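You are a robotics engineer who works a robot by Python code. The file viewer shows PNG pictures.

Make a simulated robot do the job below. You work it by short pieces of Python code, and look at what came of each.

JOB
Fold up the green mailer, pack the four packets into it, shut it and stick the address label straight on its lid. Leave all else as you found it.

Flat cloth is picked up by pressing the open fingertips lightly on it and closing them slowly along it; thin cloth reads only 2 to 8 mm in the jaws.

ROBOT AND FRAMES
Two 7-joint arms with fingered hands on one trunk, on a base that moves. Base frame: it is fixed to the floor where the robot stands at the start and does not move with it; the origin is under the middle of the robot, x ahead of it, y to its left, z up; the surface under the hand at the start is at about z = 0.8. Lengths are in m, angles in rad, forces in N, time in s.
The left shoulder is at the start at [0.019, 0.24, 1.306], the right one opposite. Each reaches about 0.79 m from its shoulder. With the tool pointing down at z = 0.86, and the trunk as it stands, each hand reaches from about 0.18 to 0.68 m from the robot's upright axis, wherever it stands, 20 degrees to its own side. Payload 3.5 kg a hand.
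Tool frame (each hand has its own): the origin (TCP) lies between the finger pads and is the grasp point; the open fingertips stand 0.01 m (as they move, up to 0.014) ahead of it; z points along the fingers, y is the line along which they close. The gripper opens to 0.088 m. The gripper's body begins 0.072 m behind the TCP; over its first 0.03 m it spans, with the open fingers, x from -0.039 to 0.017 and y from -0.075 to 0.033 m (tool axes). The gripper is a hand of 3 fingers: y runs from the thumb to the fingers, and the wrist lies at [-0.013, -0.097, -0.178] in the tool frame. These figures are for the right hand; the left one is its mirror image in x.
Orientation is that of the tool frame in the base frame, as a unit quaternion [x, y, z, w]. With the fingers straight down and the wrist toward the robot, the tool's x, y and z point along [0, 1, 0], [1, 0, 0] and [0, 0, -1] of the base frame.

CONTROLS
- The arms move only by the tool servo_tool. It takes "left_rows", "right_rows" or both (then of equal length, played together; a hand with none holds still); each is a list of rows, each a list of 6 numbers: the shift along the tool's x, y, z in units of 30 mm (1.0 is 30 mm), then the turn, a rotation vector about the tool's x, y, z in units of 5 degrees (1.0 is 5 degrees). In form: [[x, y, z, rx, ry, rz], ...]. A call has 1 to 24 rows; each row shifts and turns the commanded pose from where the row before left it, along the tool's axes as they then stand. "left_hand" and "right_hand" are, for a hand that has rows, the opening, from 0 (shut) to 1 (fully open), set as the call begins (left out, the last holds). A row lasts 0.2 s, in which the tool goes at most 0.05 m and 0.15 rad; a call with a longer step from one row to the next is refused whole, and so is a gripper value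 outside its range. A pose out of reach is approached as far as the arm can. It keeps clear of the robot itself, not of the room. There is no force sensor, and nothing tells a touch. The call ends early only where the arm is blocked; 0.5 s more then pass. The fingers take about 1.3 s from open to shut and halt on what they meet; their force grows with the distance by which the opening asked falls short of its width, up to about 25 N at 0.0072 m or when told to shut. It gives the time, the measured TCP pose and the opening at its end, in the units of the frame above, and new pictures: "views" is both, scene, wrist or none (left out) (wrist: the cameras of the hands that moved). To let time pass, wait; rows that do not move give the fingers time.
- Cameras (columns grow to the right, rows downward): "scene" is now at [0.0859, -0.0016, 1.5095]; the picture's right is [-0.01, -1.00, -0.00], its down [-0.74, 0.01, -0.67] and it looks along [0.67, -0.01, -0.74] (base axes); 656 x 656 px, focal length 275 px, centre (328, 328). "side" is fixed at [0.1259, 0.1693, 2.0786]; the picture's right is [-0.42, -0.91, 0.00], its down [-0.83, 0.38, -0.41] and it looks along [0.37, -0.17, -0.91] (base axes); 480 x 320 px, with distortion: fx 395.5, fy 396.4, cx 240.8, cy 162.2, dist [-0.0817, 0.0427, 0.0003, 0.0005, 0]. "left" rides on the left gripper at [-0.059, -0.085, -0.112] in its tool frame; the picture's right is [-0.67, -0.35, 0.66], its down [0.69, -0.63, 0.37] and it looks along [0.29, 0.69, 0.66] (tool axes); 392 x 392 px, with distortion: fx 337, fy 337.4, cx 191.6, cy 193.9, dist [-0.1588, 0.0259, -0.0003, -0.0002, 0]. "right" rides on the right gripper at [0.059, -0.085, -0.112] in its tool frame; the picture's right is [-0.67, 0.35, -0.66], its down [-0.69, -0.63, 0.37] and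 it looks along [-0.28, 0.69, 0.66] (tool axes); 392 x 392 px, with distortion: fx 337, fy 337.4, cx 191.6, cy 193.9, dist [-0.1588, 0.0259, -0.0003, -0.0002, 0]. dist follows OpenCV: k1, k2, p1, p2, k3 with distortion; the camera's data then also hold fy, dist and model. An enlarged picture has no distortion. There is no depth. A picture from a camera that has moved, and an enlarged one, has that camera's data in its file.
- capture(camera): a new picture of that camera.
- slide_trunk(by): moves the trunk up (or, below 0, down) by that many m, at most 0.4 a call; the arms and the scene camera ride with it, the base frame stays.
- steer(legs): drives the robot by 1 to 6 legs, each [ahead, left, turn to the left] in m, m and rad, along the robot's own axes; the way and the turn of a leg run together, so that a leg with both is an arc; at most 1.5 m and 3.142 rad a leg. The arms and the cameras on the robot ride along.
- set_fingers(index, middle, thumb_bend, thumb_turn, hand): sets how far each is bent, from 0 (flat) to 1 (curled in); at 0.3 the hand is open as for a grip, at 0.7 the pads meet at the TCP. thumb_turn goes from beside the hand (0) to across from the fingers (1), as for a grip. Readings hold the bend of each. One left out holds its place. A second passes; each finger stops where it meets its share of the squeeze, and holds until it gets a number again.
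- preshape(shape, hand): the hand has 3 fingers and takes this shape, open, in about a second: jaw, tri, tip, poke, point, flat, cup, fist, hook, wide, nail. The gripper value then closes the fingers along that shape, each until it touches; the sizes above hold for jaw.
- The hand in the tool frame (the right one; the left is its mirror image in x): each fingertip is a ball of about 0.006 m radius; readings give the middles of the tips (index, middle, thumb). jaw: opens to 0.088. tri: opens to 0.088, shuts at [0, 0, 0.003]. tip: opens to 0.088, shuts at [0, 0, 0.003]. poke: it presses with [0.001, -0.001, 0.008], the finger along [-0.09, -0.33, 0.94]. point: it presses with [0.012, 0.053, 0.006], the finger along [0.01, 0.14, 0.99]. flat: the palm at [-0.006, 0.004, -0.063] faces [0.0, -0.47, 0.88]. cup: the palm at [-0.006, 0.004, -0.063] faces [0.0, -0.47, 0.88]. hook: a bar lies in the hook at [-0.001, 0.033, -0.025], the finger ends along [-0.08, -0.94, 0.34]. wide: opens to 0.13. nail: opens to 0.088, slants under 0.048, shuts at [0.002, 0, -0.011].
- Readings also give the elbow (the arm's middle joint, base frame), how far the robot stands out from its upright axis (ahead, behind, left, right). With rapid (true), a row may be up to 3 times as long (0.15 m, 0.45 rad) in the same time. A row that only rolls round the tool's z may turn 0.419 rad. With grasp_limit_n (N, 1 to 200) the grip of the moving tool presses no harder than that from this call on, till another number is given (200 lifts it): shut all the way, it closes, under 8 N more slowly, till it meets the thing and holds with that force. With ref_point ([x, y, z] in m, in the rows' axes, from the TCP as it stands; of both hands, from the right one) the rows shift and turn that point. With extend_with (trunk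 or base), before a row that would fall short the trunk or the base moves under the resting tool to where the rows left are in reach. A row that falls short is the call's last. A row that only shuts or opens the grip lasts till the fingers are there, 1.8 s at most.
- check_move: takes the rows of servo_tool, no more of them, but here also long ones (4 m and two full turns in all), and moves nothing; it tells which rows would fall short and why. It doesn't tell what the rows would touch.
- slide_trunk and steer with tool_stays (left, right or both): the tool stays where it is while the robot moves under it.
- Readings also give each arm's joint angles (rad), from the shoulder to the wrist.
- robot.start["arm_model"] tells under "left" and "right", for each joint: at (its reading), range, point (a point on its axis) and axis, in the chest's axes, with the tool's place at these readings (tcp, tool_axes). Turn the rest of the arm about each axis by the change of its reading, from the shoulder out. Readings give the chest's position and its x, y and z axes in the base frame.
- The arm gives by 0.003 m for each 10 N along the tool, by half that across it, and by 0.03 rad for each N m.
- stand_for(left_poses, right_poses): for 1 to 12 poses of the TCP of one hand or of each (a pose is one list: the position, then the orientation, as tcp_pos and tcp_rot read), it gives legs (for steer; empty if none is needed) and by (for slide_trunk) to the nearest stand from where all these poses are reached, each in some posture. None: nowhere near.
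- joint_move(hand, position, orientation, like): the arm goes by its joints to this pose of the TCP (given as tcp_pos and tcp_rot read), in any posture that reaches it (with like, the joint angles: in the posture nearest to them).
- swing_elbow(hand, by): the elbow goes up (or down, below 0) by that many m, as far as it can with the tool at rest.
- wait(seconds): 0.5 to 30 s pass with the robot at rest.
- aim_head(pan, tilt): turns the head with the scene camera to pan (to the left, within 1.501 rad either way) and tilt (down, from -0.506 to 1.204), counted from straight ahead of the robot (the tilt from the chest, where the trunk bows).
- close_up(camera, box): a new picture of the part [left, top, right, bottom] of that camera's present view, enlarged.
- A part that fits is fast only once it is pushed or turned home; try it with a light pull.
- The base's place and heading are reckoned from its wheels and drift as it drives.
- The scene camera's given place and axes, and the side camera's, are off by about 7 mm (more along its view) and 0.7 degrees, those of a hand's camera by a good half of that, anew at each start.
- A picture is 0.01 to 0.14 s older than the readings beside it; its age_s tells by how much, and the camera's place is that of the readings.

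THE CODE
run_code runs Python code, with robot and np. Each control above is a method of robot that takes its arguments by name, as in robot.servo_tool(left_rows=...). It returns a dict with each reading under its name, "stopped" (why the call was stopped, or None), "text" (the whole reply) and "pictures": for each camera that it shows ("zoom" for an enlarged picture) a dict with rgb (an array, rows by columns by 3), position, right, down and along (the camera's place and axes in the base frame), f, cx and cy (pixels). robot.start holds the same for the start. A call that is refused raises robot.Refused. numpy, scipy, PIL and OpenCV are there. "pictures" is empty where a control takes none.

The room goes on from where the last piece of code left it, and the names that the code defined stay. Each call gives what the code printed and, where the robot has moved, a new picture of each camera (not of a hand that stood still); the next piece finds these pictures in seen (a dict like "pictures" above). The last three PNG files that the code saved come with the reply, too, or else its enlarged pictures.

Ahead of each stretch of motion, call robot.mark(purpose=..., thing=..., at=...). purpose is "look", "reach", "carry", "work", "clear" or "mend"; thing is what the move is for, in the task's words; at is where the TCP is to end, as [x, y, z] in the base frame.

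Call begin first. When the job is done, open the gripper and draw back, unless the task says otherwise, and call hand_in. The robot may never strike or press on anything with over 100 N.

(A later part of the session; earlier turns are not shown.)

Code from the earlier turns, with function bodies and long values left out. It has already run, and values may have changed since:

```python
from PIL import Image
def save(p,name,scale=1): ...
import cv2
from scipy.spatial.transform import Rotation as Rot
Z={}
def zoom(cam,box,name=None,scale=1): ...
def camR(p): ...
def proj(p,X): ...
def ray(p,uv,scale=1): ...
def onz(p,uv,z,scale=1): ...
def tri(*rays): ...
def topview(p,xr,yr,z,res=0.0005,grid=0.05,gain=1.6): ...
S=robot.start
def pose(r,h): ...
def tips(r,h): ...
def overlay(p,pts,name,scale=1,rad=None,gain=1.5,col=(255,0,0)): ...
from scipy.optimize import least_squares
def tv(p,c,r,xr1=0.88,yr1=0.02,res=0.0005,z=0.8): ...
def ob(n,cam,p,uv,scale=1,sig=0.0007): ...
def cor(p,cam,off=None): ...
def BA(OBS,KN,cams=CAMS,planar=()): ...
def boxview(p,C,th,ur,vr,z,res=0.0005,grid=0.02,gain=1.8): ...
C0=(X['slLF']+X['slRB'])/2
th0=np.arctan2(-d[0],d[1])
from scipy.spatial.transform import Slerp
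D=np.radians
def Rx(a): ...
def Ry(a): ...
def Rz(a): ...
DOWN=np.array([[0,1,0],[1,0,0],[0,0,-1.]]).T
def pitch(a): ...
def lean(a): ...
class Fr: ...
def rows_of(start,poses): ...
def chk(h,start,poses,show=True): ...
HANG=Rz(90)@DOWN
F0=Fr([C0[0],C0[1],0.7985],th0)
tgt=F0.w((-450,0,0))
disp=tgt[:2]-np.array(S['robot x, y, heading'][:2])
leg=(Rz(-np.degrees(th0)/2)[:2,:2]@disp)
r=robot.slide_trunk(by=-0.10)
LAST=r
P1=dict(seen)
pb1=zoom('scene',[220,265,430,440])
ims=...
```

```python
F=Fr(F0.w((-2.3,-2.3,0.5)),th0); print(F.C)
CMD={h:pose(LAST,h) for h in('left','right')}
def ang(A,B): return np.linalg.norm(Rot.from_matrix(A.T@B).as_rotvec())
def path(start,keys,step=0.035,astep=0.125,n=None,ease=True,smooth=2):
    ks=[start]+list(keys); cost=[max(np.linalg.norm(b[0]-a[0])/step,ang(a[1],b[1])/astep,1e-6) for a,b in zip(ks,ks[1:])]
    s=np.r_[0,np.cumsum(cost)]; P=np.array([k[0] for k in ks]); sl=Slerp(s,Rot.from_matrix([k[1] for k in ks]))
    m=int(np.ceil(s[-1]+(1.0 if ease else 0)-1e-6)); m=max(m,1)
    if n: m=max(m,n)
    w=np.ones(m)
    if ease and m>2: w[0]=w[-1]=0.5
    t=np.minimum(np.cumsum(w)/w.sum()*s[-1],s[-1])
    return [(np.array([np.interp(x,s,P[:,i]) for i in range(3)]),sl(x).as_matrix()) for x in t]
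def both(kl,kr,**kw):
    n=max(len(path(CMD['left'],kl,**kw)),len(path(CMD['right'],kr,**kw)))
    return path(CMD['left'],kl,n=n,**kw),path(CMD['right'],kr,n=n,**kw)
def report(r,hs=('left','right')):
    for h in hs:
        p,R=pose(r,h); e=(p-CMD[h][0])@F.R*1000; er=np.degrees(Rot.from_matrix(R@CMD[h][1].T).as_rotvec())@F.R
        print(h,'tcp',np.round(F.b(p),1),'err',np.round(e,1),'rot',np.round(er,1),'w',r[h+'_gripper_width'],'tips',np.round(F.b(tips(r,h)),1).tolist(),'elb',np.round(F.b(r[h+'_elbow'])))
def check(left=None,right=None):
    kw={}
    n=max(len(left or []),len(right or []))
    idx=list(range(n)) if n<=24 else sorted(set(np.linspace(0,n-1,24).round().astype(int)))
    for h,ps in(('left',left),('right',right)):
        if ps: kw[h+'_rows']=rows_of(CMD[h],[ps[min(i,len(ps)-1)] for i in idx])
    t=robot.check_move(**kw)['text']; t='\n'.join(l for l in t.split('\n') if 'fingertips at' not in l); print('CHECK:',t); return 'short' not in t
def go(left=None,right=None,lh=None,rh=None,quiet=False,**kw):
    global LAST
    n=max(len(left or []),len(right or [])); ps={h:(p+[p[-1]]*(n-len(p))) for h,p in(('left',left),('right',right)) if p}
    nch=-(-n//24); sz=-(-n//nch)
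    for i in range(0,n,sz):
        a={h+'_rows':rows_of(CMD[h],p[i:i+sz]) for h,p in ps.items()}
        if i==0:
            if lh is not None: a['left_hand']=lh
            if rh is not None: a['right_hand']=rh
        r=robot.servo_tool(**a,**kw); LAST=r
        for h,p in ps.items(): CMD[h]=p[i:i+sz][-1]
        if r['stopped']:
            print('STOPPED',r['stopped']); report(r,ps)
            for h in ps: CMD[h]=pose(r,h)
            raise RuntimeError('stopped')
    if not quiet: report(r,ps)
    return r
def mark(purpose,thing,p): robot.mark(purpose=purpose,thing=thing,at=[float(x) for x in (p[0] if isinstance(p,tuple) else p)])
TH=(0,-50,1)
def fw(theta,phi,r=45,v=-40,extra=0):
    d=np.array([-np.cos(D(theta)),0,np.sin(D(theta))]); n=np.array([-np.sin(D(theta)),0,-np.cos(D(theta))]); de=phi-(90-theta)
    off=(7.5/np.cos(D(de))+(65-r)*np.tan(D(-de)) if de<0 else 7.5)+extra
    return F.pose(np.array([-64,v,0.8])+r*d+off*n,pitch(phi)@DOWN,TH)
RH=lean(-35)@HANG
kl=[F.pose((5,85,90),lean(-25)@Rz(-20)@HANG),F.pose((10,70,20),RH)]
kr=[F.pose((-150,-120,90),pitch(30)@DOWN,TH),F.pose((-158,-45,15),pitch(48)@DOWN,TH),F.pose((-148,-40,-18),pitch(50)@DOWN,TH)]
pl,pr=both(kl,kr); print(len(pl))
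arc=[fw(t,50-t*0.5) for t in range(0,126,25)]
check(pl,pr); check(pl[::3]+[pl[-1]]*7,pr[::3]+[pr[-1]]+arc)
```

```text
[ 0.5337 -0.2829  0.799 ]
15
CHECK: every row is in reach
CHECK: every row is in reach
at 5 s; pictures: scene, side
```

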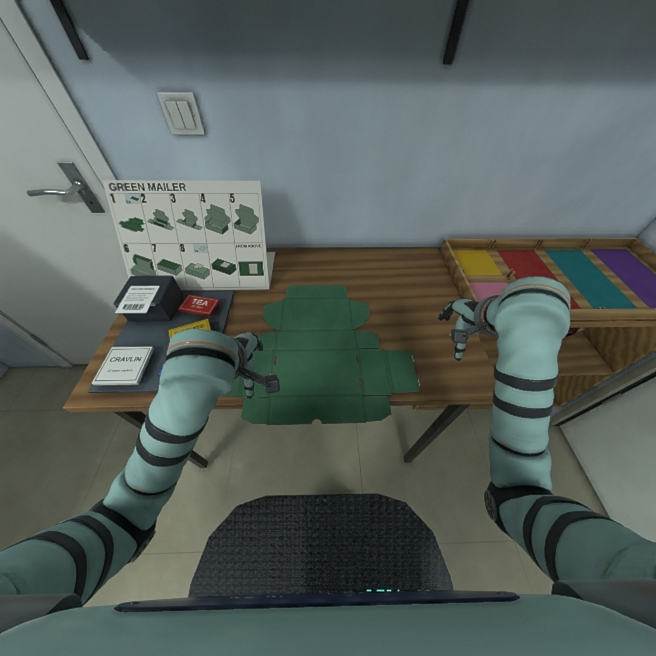

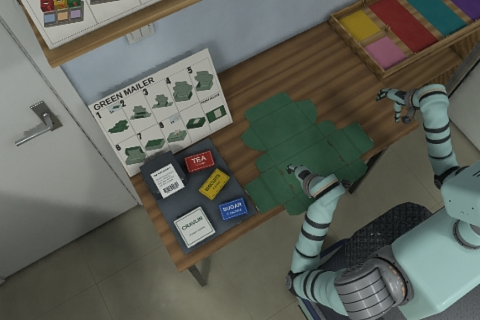

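```python
mark('reach','green mailer: base and front wall',pr[-1])
r=go(pl,pr,lh=0.0); print(r['left_fingertips'],r['left_joint angles'],r['right_joint angles'])
```

```text
left tcp [10.2 68.9 21.4] err [ 0.2 -1.1  1.4] rot [-0.2  0.   0.2] w 0.0 tips [[15.3, 67.1, 20.7], [0.3, 67.8, 19.6], [9.0, 69.6, 20.8]] elb [-259.  199.  144.]
right tcp [-116.1  -36.9   22.6] err [0.5 3.1 1.7] rot [-0.   0.2  0. ] w 0.0876 tips [[-82.9, -31.9, 59.1], [-81.3, -46.3, 58.9], [-147.4, -36.9, -16.0]] elb [-471. -290.  104.]
[[-0.0051, -0.0011, 0.0016], [0.0099, 0.0001, 0.0021], [0.0012, 0.0009, 0.0001]] [0.548, -0.028, -0.201, 1.518, 1.098, -2.564, 2.991] [-0.113, 0.218, -1.021, 1.812, -1.265, -1.162, 1.908]
at 9 s; pictures: scene, right, left, side
```

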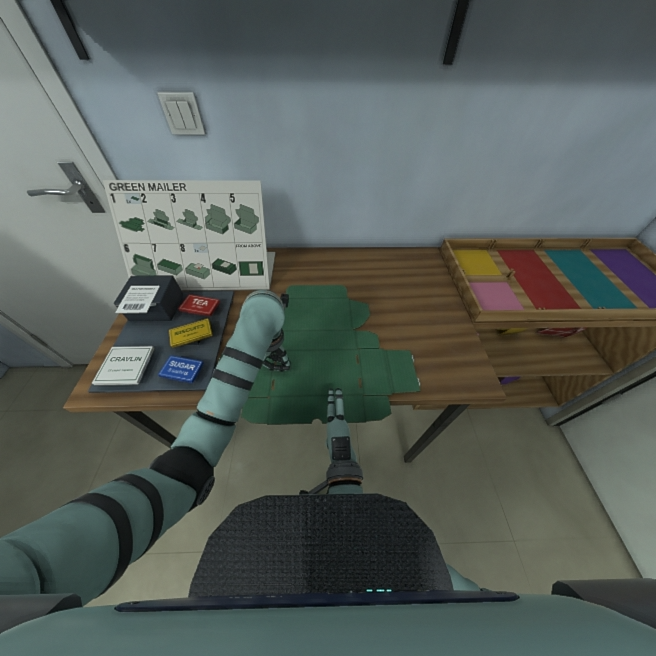

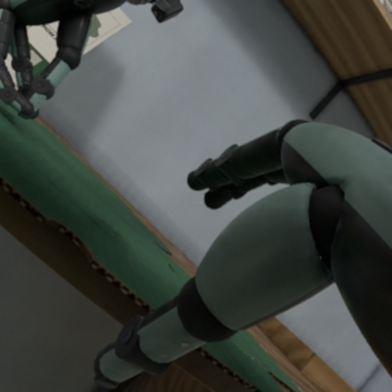

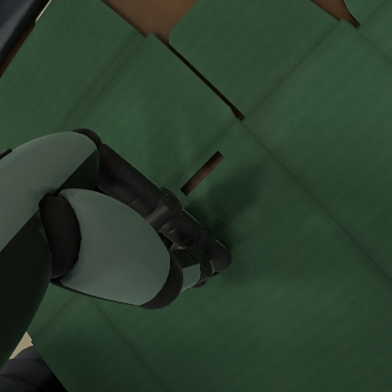

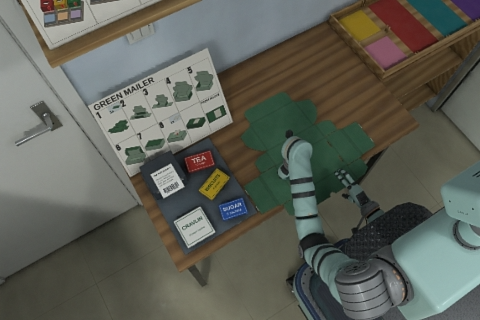

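```python
def model(front=0,back=0,lid=0,tuck=0,eFL=0,eFR=0,eBL=0,eBR=0,sL=(0,0,0),sR=(0,0,0),dL=0,dR=0):
    # outlines of the panels in the box frame (mm)
    out={}; h=0.8
    def T(R,p): M=np.eye(4); M[:3,:3]=R; M[:3,3]=p; return M
    def add(n,M,pts): pts=np.array([[a,b,0,1] for a,b in pts],float); out[n]=(pts@M.T)[:,:3]
    B=T(np.eye(3),(0,0,h)); add('base',B,[(-64,-110.5),(64,-110.5),(64,110.5),(-64,110.5)])
    for s in(1,-1):
        for t in(1,-1): add('slot%d%d'%(s,t),B,[(21*t,102.3*s),(47*t,102.3*s),(47*t,106.7*s),(21*t,106.7*s)])
    Fw=B@T(Ry(front),(-64,0,0)); add('front',Fw,[(0,-108),(-65,-108),(-65,-11),(-54,0),(-65,11),(-65,108),(0,108)])
    Bw=B@T(Ry(-back),(64,0,0)); add('back',Bw,[(0,-108),(65,-108),(65,108),(0,108)])
    for n,M,t,s,a in[('eFL',Fw,-1,1,eFL),('eFR',Fw,-1,-1,eFR),('eBL',Bw,1,1,eBL),('eBR',Bw,1,-1,eBR)]:
        add(n,M@T(Rx(a*s),(0,108*s,0)),[(3*t,0),(3*t,56*s),(7*t,59.5*s),(47*t,59.5*s),(61*t,33*s),(63*t,0)])
    Ld=Bw@T(Ry(-lid),(65,0,0)); add('lid',Ld,[(0,-99.5),(124,-99.5),(124,99.5),(0,99.5)])
    add('tuck',Ld@T(Ry(-tuck),(124,0,0)),[(0,-95),(40,-95),(53,-89),(59,-76),(59,76),(53,89),(40,95),(0,95)])
    for n,s,a in[('dL',1,dL),('dR',-1,dR)]: add(n,Ld@T(Rx(a*s),(0,99.5*s,0)),[(3,0),(6,14*s),(17,30*s),(34,44*s),(55,56*s),(98,56*s),(117,0)])
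    for n,s,a in[('L',1,sL),('R',-1,sR)]:
        O=B@T(Rx(a[0]*s),(0,110.5*s,0)); add('o'+n,O,[(-66,0),(66,0),(66,66*s),(-66,66*s)])
        Tp=O@T(Rx(a[1]*s),(0,66*s,0)); I=Tp@T(Rx(a[2]*s),(0,6.5*s,0))
        add('i'+n,I,[(-61.5,0),(61.5,0),(58.5,63*s),(46,63*s),(44,66.5*s),(24,66.5*s),(22,63*s),(-22,63*s),(-24,66.5*s),(-44,66.5*s),(-46,63*s),(-58.5,63*s)])
    return out
def draw(p,cam,Fb=None,m=None,name=None,scale=1,gain=1.8,tipsof=True,pts=(),gamma=0.8):
    q=cor(p,cam); im=cv2.resize(p['rgb'],None,fx=scale,fy=scale,interpolation=cv2.INTER_CUBIC)
    im=np.clip(255*(np.clip(im/255.*gain,0,1))**gamma,0,255).astype(np.uint8).copy()
    def px(X): uv=proj(q,X)*scale-0.5; return (int(np.clip(uv[0],-1e5,1e5)*16),int(np.clip(uv[1],-1e5,1e5)*16))
    def ok(X):
        c=(X-q['position'])@camR(q); return c[2]>0.02 and np.hypot(c[0],c[1])/c[2]<1.6
    if m:
        for n,P in m.items():
            W=Fb.w(P)
            for a,b in zip(W,np.roll(W,-1,0)):
                L=[a+(b-a)*t for t in np.linspace(0,1,9)]
                for c,d in zip(L,L[1:]):
                    if ok(c) and ok(d): cv2.line(im,px(c),px(d),(255,255,0),1,cv2.LINE_AA,4)
    T_=(list(tips(LAST,'left'))+list(tips(LAST,'right')) if tipsof else [])
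    for X in T_:
        if ok(X): cv2.circle(im,px(X),int(0.006*q['f']*scale/((X-q['position'])@q['along'])*16),(255,0,0),1,cv2.LINE_AA,4)
    for X in pts:
        if ok(X): cv2.circle(im,px(X),32,(0,255,255),-1,cv2.LINE_AA,4)
    if name: Image.fromarray(im).save(name+'.png'); Z[name]=dict(p,cam=cam,scale=scale)
    return im
def cap(cam): return robot.capture(camera=cam)['pictures'][cam]
def zoomat(cam,X,half):
    p=cap(cam); uv=proj(cor(p,cam),X); H,W=p['rgb'].shape[:2]; hw=half*W/H
    l=int(np.clip(uv[0]-hw,0,W-2*hw)); t=int(np.clip(uv[1]-half,0,H-2*half)); return zoom(cam,[l,t,int(l+2*hw),int(t+2*half)])
draw(cap('right'),'right',F,model(),'a',2.5,2.5); draw(zoomat('scene',F.w((-20,0,0)),70),'scene',F,model(),'b',1.5); draw(cap('left'),'left',F,model(),'c',2.5,2);
```

```text
at 9 s; pictures: a.png, b.png, c.png
```

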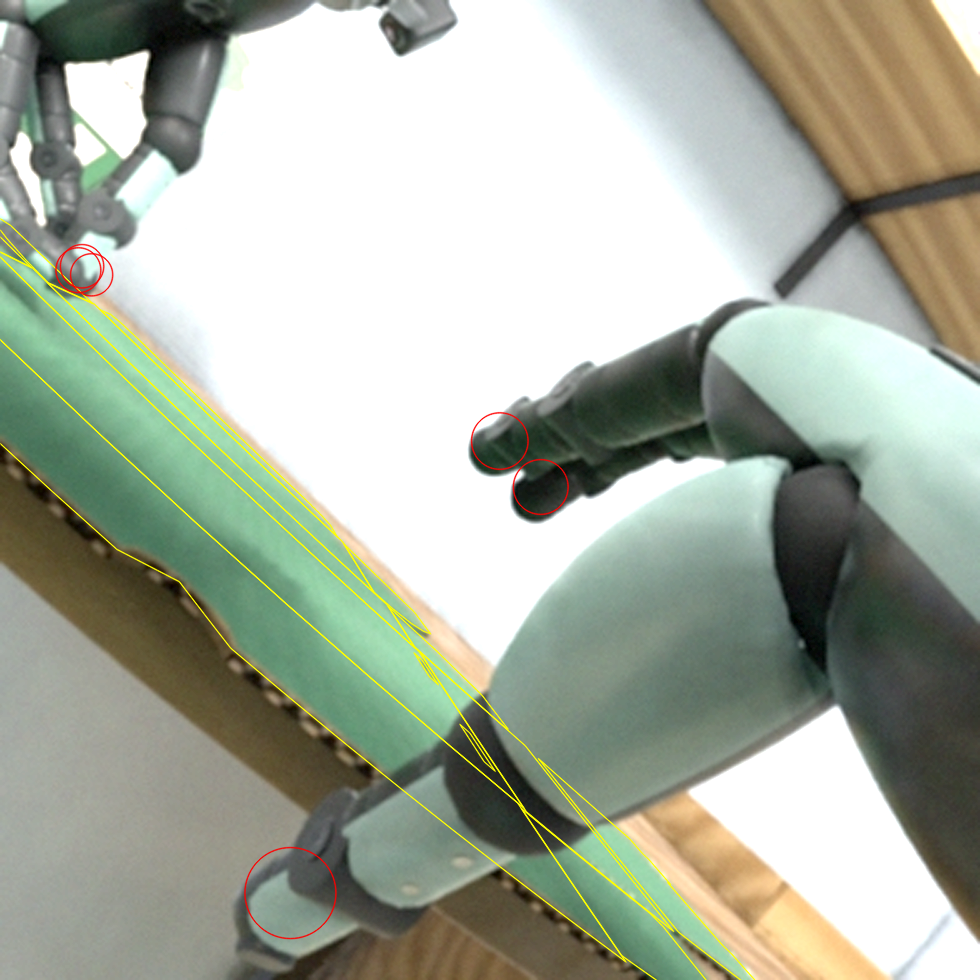

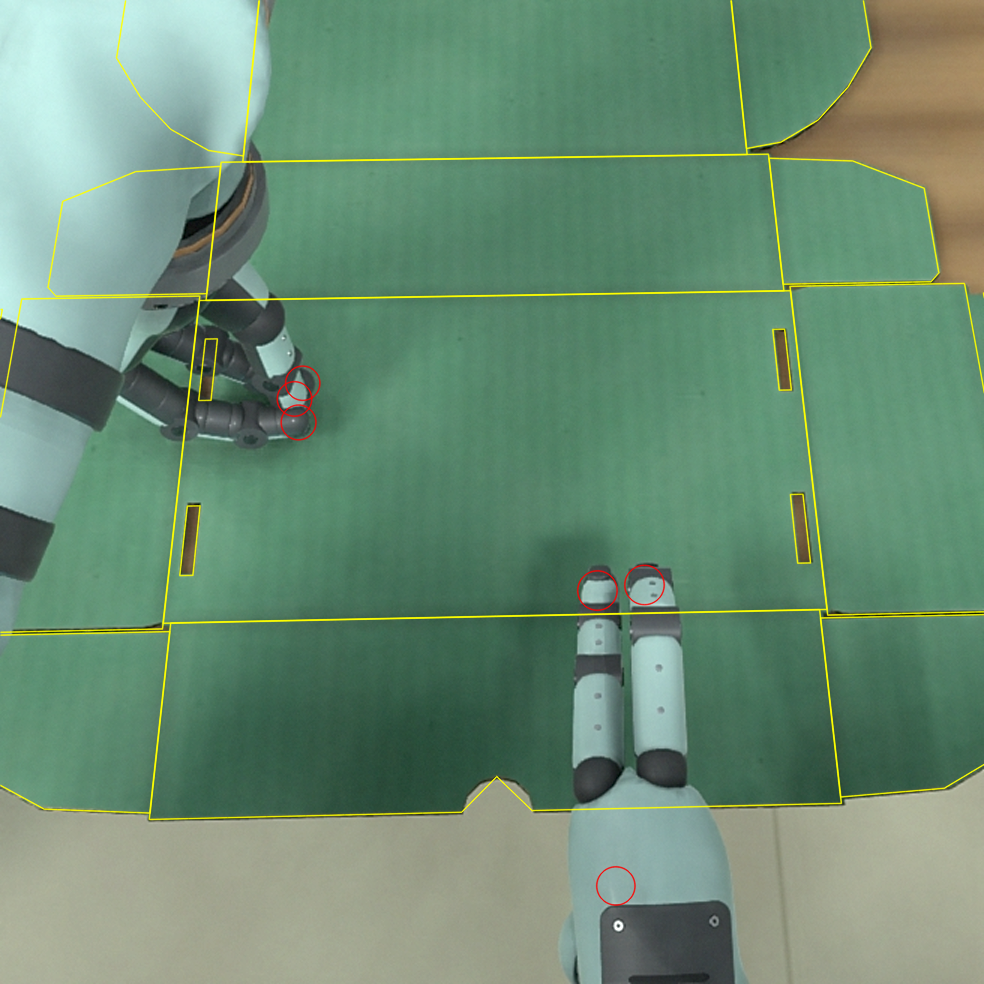

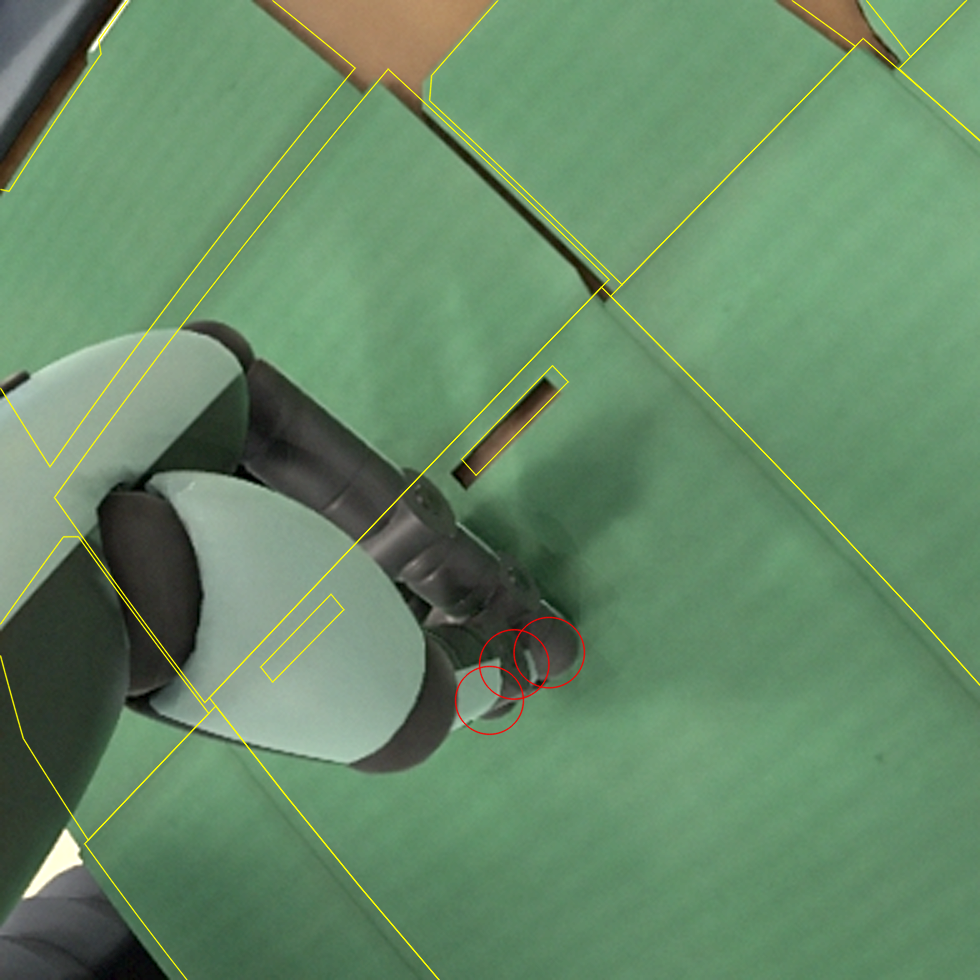

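```python
RH=lean(-24)@HANG
kl=[F.pose((10,64,12),RH),F.pose((10,64,8),RH)]
kr=[F.pose((-130,-41,-28),pitch(50)@DOWN,TH),fw(0,50,v=-43,extra=3)]
pl,pr=both(kl,kr,step=0.012,astep=0.06)
if check(pl+[pl[-1]]*6,pr+arc):
    mark('reach','green mailer: base and front wall',pr[-1]); r=go(pl,pr); print(r['left_fingertips'])
```

```text
CHECK: every row is in reach
left tcp [12.1 63.3 12.3] err [ 2.1 -0.7  4.3] rot [-0.2  0.1 -0. ] w 0.0 tips [[17.0, 60.3, 11.1], [2.5, 62.5, 10.4], [10.9, 64.0, 11.8]] elb [-253.  168.  152.]
right tcp [-79.3 -43.3  11.9] err [-1.7 -0.3  1.7] rot [-0.   0.2  0. ] w 0.0881 tips [[-46.1, -38.3, 48.4], [-44.5, -52.7, 48.2], [-111.6, -43.4, -29.0]] elb [-445. -284.  102.]
[[-0.0049, -0.0022, 0.0023], [0.0096, 0.0001, 0.0021], [0.0012, 0.0009, 0.0001]]
at 10 s; pictures: scene, right, left, side
```

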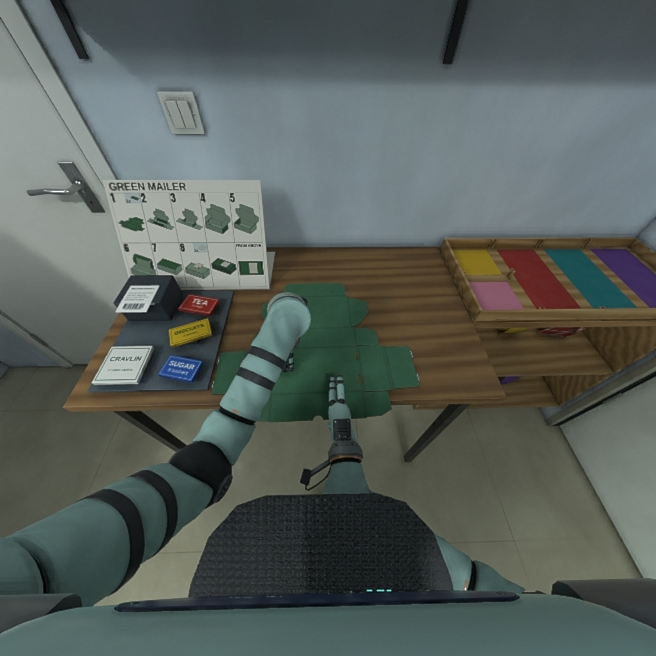

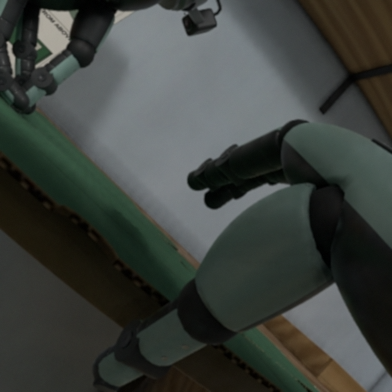

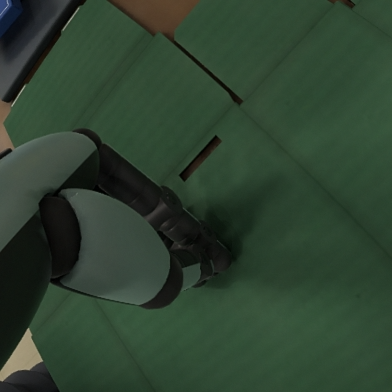

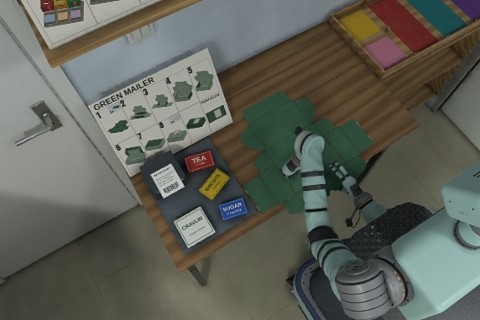

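```python
draw(cap('right'),'right',F,model(),'a',2.5,2.5); draw(zoomat('scene',F.w((40,0,0)),100),'scene',F,model(),'b',1.6); draw(cap('left'),'left',F,model(),'c',2.5,2);
```

```text
at 10 s; pictures: a.png, b.png, c.png
```

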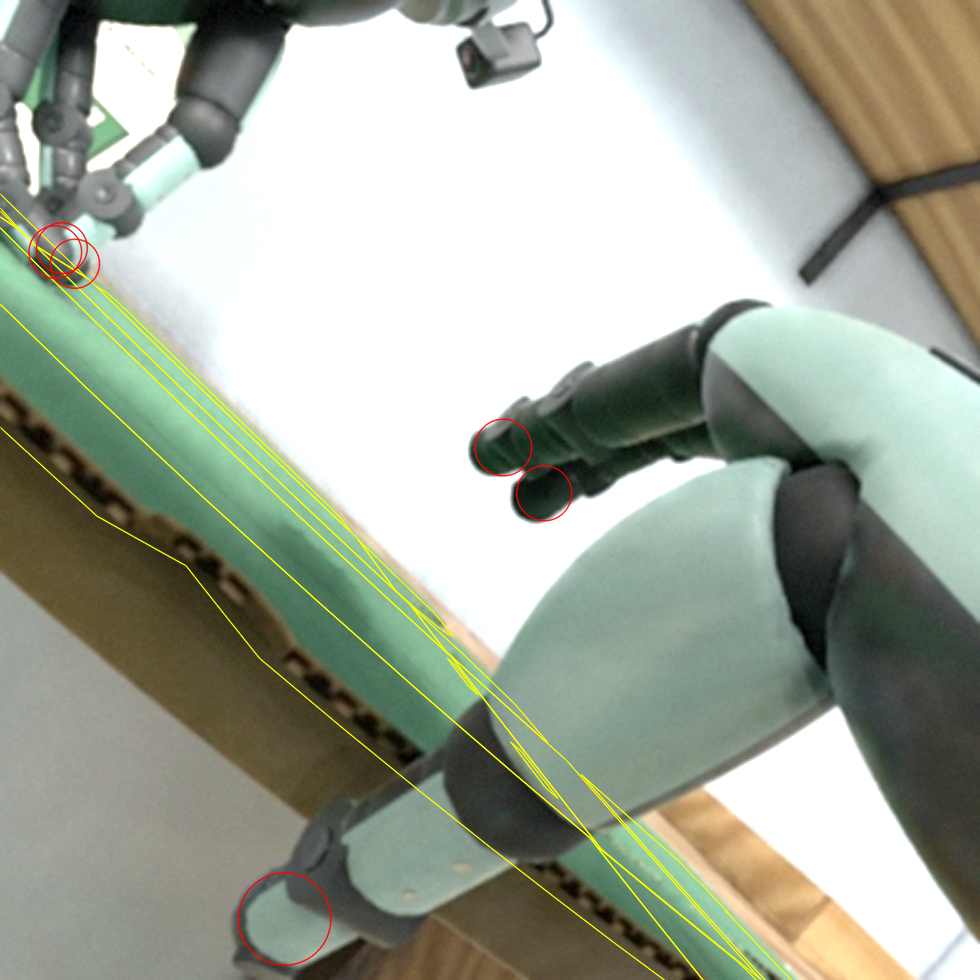

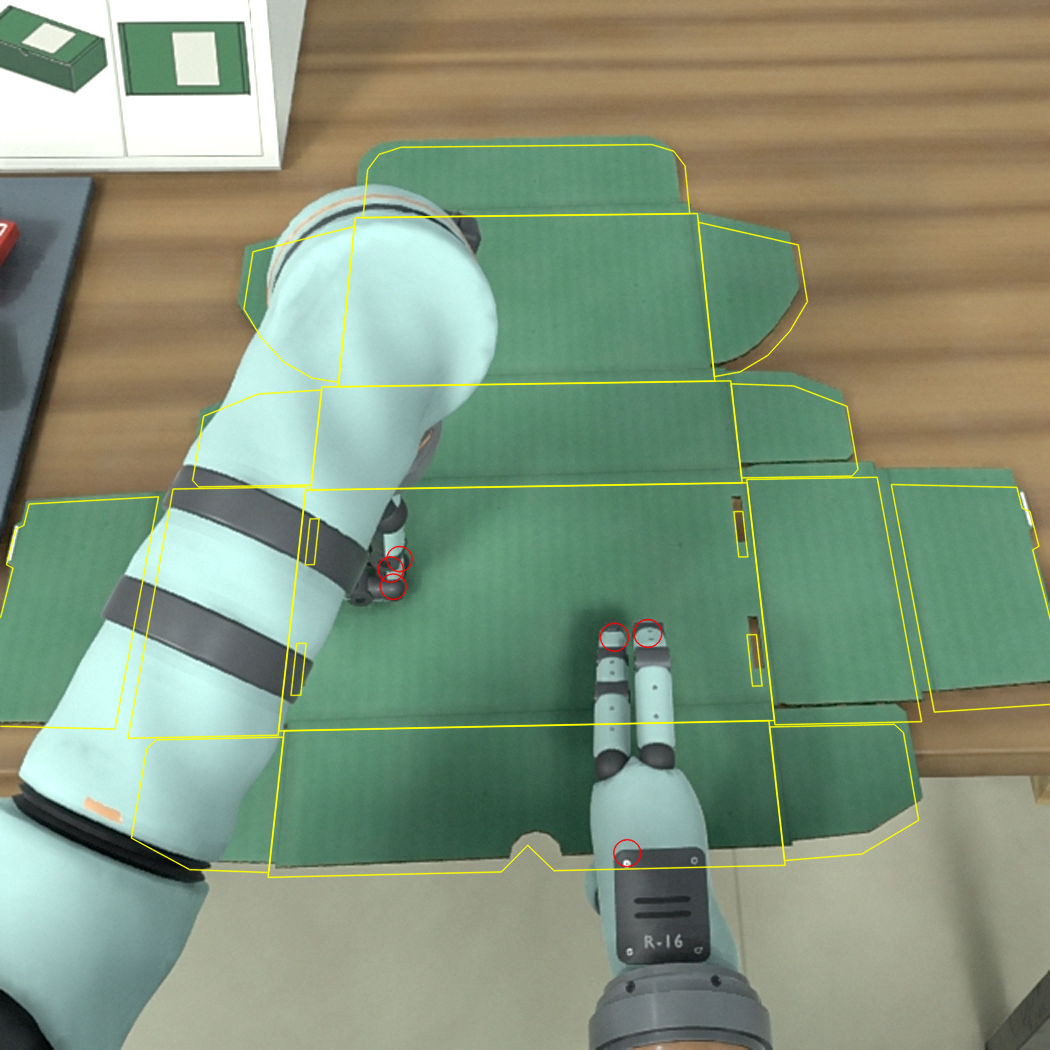

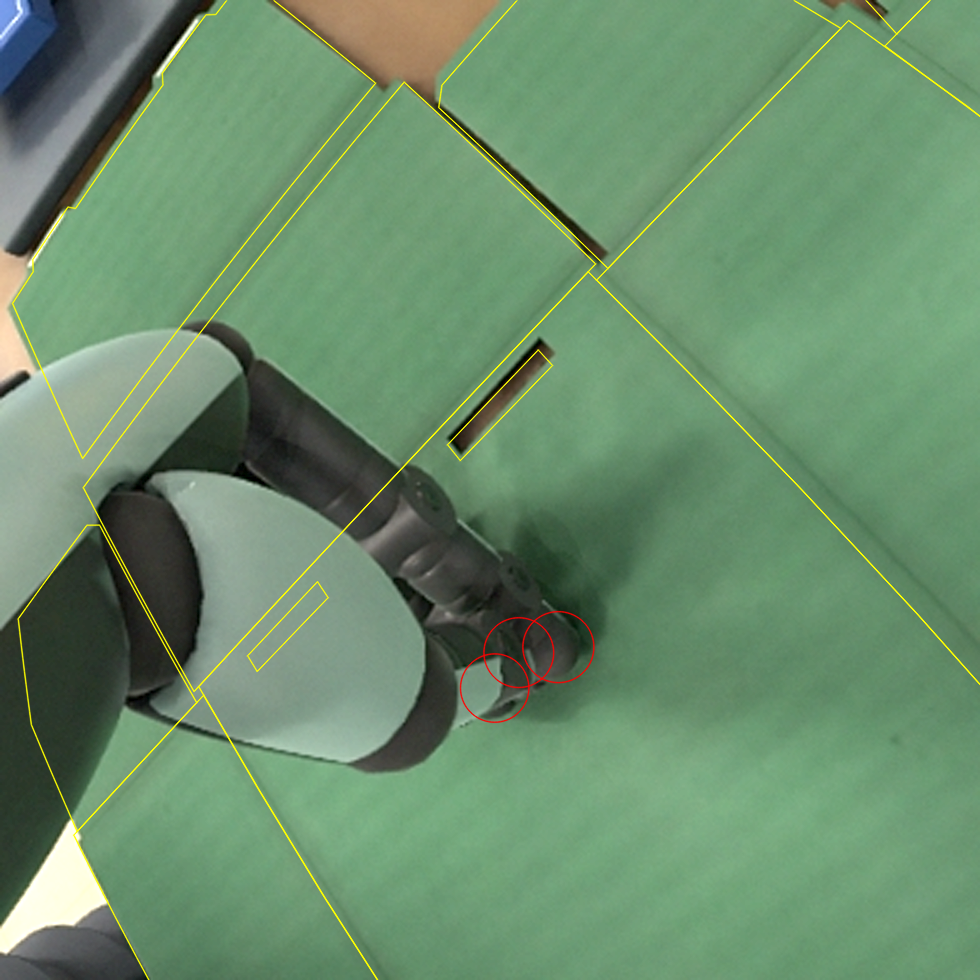

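```python
def Fshift(Fb,du=0,dv=0,dth=0): return Fr(Fb.w((du,dv,0)),Fb.th+D(dth))
B=Fshift(F,5,-1,1.1)
EC=(0,-34.2,-28.4)
def fw(theta,phi,v=-43,Fb=None):
    d=np.array([-np.cos(D(theta)),0,np.sin(D(theta))]); n=np.array([-np.sin(D(theta)),0,-np.cos(D(theta))])
    return (Fb or B).pose(np.array([-64,v,0.8])+65*d+0.75*n,pitch(phi)@DOWN,EC)
mark('work','green mailer: hold the base',F.w((10,64,5)))
r=go(left=[F.pose((10,64,5),RH)]*2); print(r['left_fingertips'])
pr=path(CMD['right'],[fw(t,50-0.5*t) for t in range(10,126,5)],step=0.012,astep=0.08)
print(len(pr), F.b(fw(0,50)[0]))
check(None,pr)
```

```text
left tcp [12.2 63.5 11.9] err [ 2.2 -0.5  6.9] rot [-0.2  0.   0.1] w 0.0 tips [[17.3, 60.3, 11.2], [3.7, 62.4, 11.6], [9.9, 62.8, 11.6]] elb [-253.  170.  150.]
[[-0.0051, -0.0026, 0.0019], [0.0085, -0.0008, 0.0007], [0.0023, -0.0005, 0.0005]]
15 [-79.4198 -45.6289   7.9936]
CHECK: every row is in reach
at 11 s; pictures: scene, side
```

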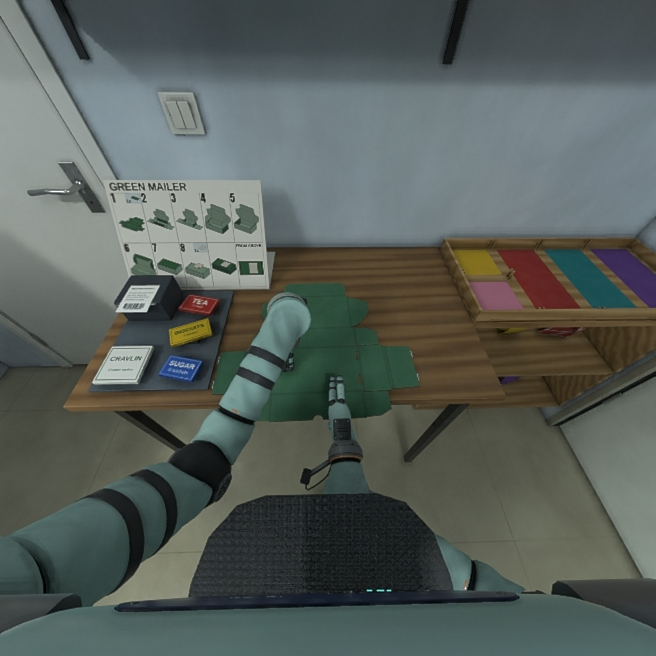

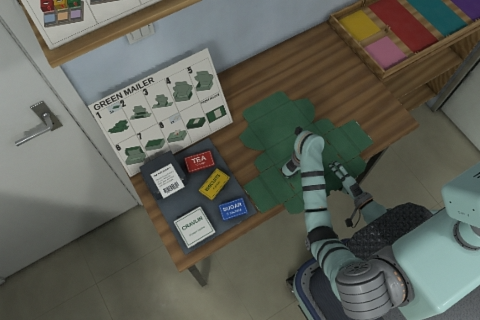

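```python
pr=path(CMD['right'],[fw(t,50-0.5*t) for t in range(10,91,5)],step=0.012,astep=0.08)
mark('work','green mailer: front wall',fw(125,-12))
r=go(None,pr); report(r,['left'])
draw(cap('right'),'right',B,model(front=90),'a',2.5,2.5); draw(zoomat('scene',F.w((40,0,0)),100),'scene',B,model(front=90),'b',1.6); draw(zoomat('side',F.w((20,0,0)),60),'side',B,model(front=90),'c',2);
```

```text
right tcp [-22.3 -46.1  42.3] err [ 0.1 -1.6  1.8] rot [0.1 0.1 0.2] w 0.0881 tips [[26.8, -40.0, 44.7], [28.2, -54.4, 43.5], [-71.9, -47.7, 37.2]] elb [-323. -253.  117.]
left tcp [11.4 64.2 11.4] err [1.4 0.2 6.4] rot [-0.3 -0.   0. ] w 0.0 tips [[16.5, 61.0, 10.7], [2.9, 63.1, 11.1], [9.1, 63.5, 11.1]] elb [-253.  170.  150.]
at 14 s; pictures: scene, right, side, a.png, b.png, c.png
```

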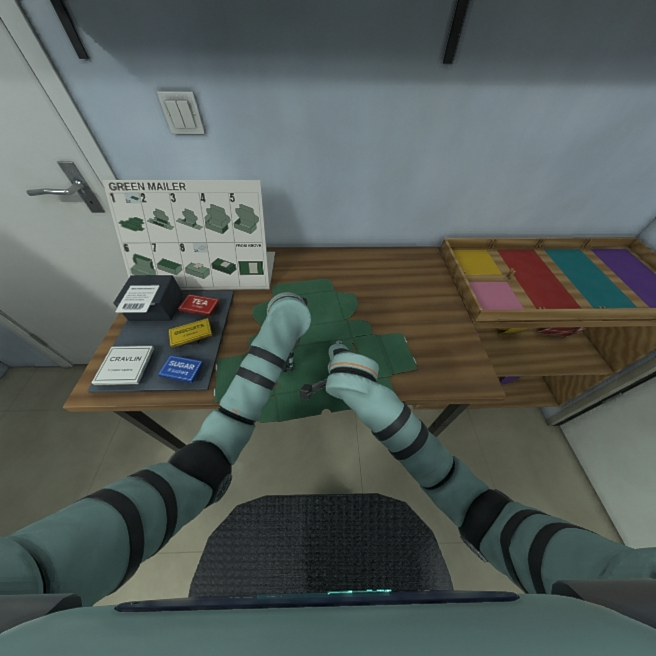

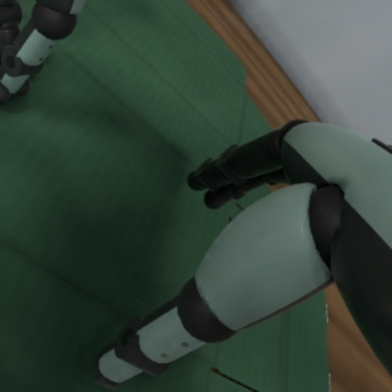

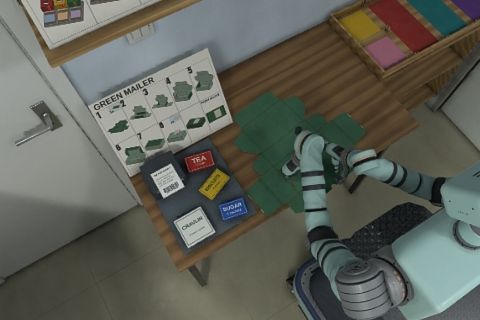

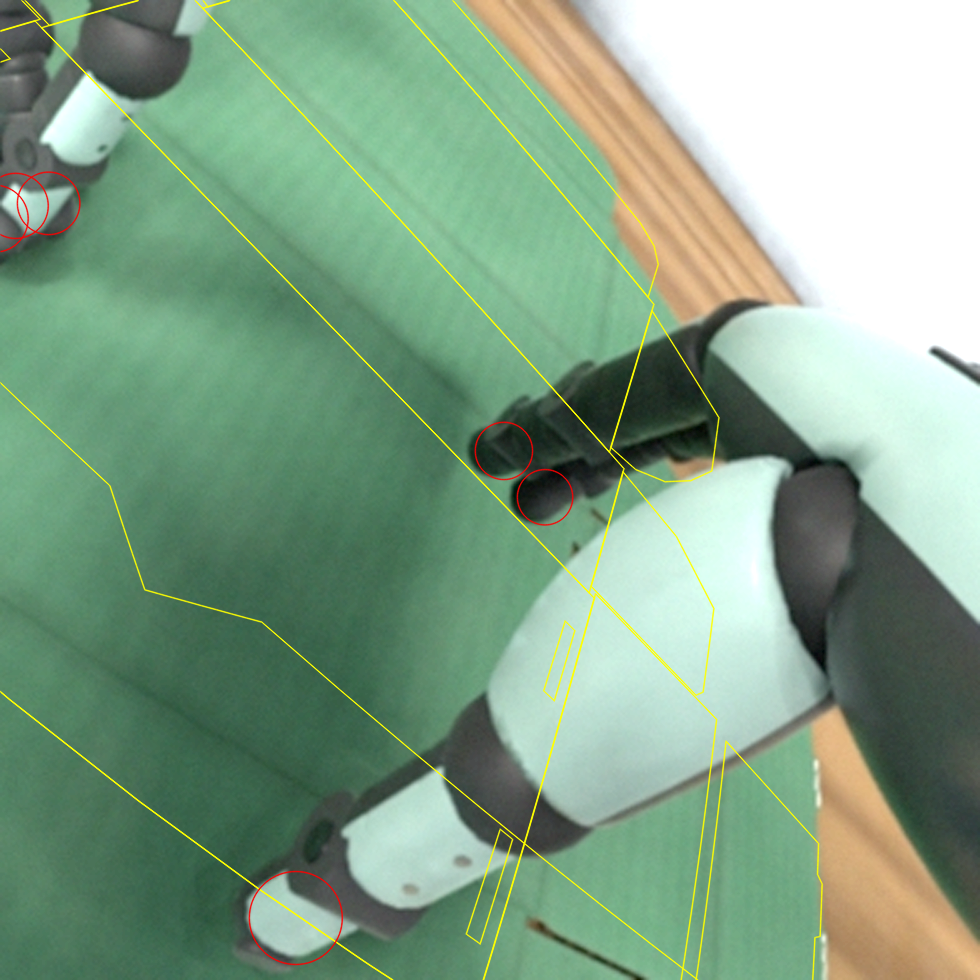

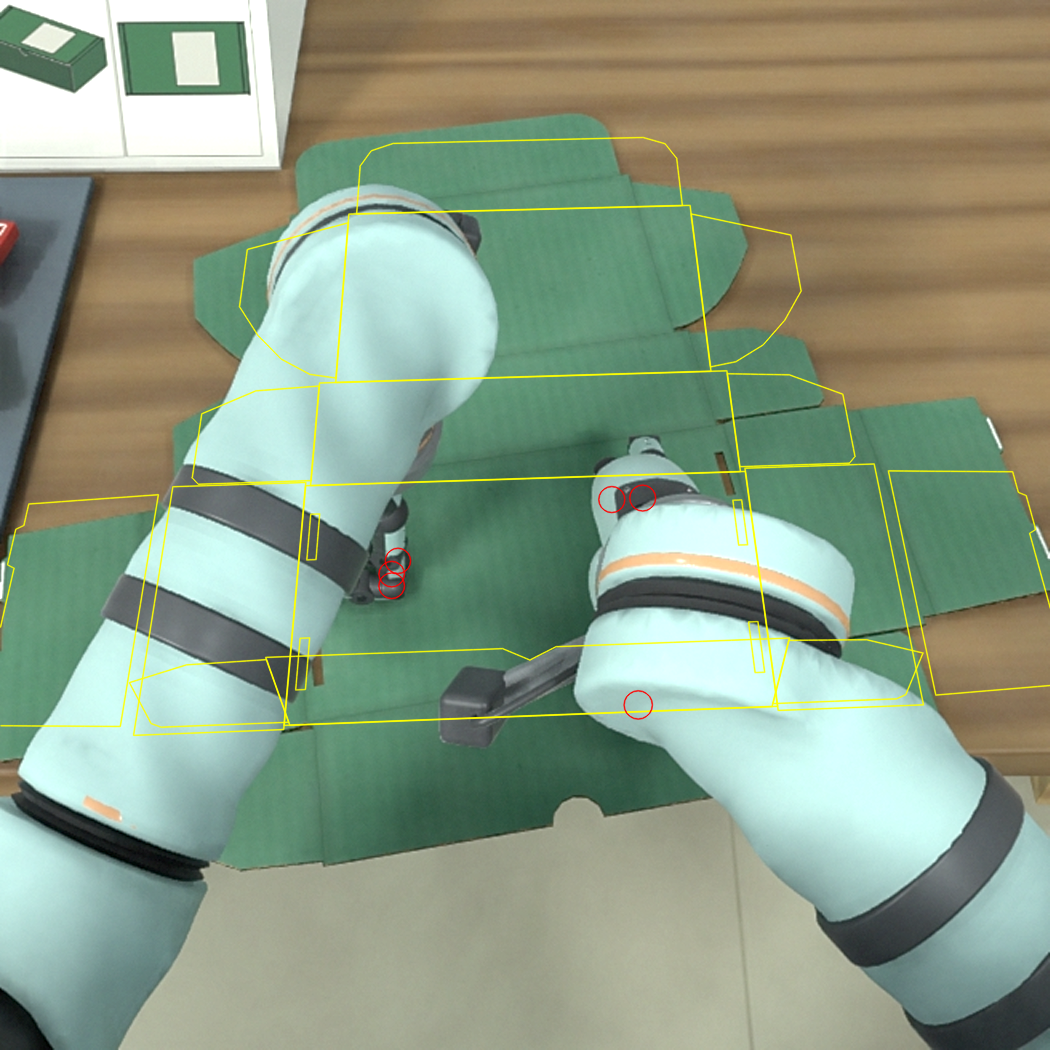

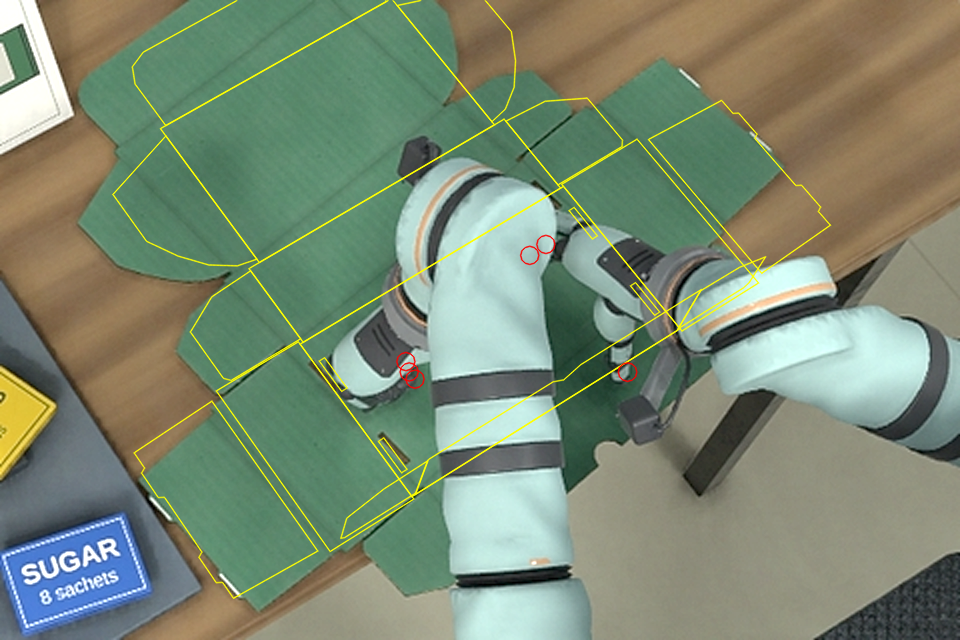

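```python
def fit(obs,B0,m0={},free=(),pose_free=True,prior={}):
    # obs: (picture name, uv, panel, index or (i,j,t))
    def mk(v):
        m={k:(list(x) if isinstance(x,(tuple,list)) else x) for k,x in m0.items()}
        for k,x in zip(free,v[3:]):
            if isinstance(k,tuple): m[k[0]][k[1]]=x
            else: m[k]=x
        return (Fshift(B0,*v[:3]) if pose_free else B0),m
    def res(v):
        Fb,m=mk(v); M=model(**m); r=[]
        for nm,uv,pan,i in obs:
            p=Z[nm]; q=cor(p,p['cam']); P=M[pan]
            X=Fb.w(P.mean(0) if i=='c' else (P[i] if isinstance(i,int) else P[i[0]]*(1-i[2])+P[i[1]]*i[2])); d=(X-q['position'])@q['along']
            r+=list((proj(q,X)-np.array(uv)/p['scale'])*d/q['f']*1000)
        return np.r_[r,v[:3]*1e-3]
    v0=np.r_[0,0,0,[m0[k[0]][k[1]] if isinstance(k,tuple) else m0.get(k,0) for k in free]]
    s=least_squares(res,v0); Fb,m=mk(s.x)
    print('box in F',np.round(F.b(Fb.C),1),'yaw',round(np.degrees(Fb.th-F.th),2),{k:np.round(x,1) for k,x in m.items()},'res',np.round(s.fun[:-3].reshape(-1,2),1).tolist())
    return Fb,m
B,m=fit([('b',(725,473),'slot-11','c'),('b',(976,398),'iR',2),('b',(319,684),'slot1-1',(1,2,.5)),('b',(325,865),'front',5),('b',(554,826),'front',4),('b',(605,817),'front',2),('b',(633,176),'lid',1),('b',(194,262),'dL',5)],B,{'front':5},['front'])
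def fp(theta,phi,v=-35,r=42,yaw=0,Fb=None,back=0):
    d=np.array([-np.cos(D(theta)),0,np.sin(D(theta))]); R=pitch(phi)@DOWN@Ry(yaw)
    return (Fb or B).pose(np.array([-64,v,0.8])+r*d,R,(0,0,2+back))
for phi,yaw in [(70,0),(70,25),(80,25),(80,35)]:
    print(phi,yaw,fp(0,phi,yaw=yaw)[1][:,2]@F.R)
    check(None,[F.pose((-70,-46,70),pitch(25)@DOWN),fp(0,50,yaw=yaw/2,r=100),fp(0,phi,yaw=yaw,back=45),fp(0,phi,yaw=yaw),fp(45,45,yaw=yaw*.7),fp(90,5,yaw=yaw*.4),fp(125,-15,yaw=yaw*.4)])
```

```text
box in F [20.2 -2.1  0. ] yaw 8.8 {'front': np.float64(-1.0)} res [[0.4, 0.5], [-0.1, -0.2], [0.5, 0.8], [0.0, 0.2], [-0.3, -0.1], [-0.5, -0.1], [-1.6, -0.3], [1.5, -0.7]]
70 0 [ 0.9286  0.1437 -0.342 ]
CHECK: right hand would fall short: row 2, 3, 4 (row 2: the arm would meet the robot's body; short by 0.005 m and 0.017 rad; another posture of the arm reaches the last pose; with extend_with the robot looks for a place from which the rows are in reach)
70 25 [ 0.777   0.5479 -0.31  ]
CHECK: every row is in reach
80 25 [ 0.8174  0.5542 -0.1574]
CHECK: right hand would fall short: row 3, 4, 5 (row 3: the arm would meet the robot's body; short by 0.017 m and 0.349 rad; another posture of the arm reaches the last pose; with extend_with the robot looks for a place from which the rows are in reach)
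80 35 [ 0.7095  0.6902 -0.1422]
CHECK: right hand would fall short: row 3, 4, 5 (row 3: joint 7 at its end (1 is at the shoulder); short by 0.012 m and 0.244 rad; another posture of the arm reaches the last pose; with extend_with the robot looks for a place from which the rows are in reach)
at 14 s; pictures: scene, side
```

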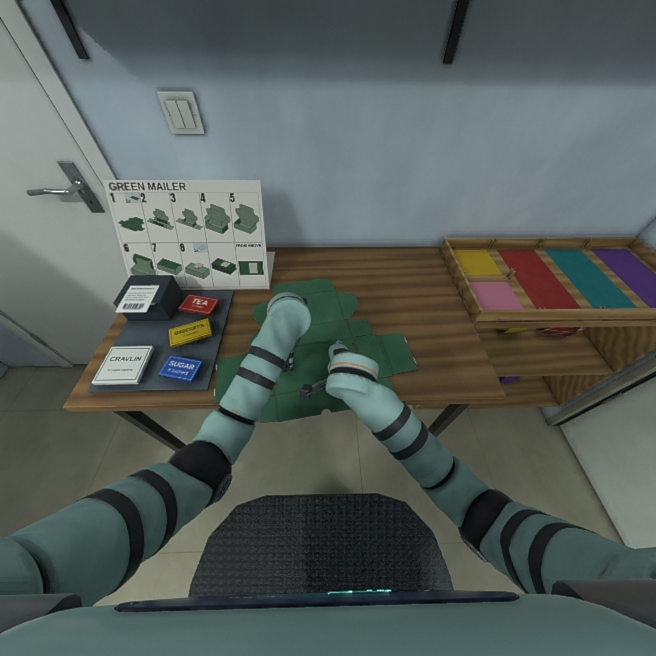

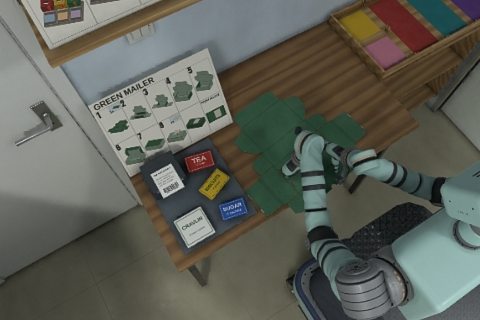

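```python
FT=(0,50,2.5)
kr=[F.pose((-25,-52,62),pitch(20)@DOWN@Ry(5),FT),F.pose((-48,-54,35),pitch(38)@DOWN@Ry(15),FT),F.pose((-51,-54,14),pitch(45)@DOWN@Ry(18),FT)]
pr=path(CMD['right'],kr,step=0.025,astep=0.11)+[F.pose((-51,-54,h),pitch(45)@DOWN@Ry(18),FT) for h in(9,6)]
pl=[CMD['left']]*(len(pr)-2)+[F.pose((10,64,7),RH),F.pose((10,64,9),RH)]
Bn=Fshift(F,2,-2,0)
rest=[F.pose((-71,-56,5),pitch(45)@DOWN@Ry(18),FT),fp(0,68,yaw=25,Fb=Bn),fp(45,45,yaw=18,Fb=Bn),fp(90,5,yaw=10,Fb=Bn),fp(125,-15,yaw=10,Fb=Bn)]
print(len(pr)); check(pl+[pl[-1]]*5,pr+rest)
```

```text
10
CHECK: right hand would fall short: row 12, 13 (row 12: the arm would meet the robot's body; short by 0.031 m and 0.367 rad; another posture of the arm reaches the last pose; with extend_with the robot looks for a place from which the rows are in reach)
at 14 s; pictures: scene, side
```

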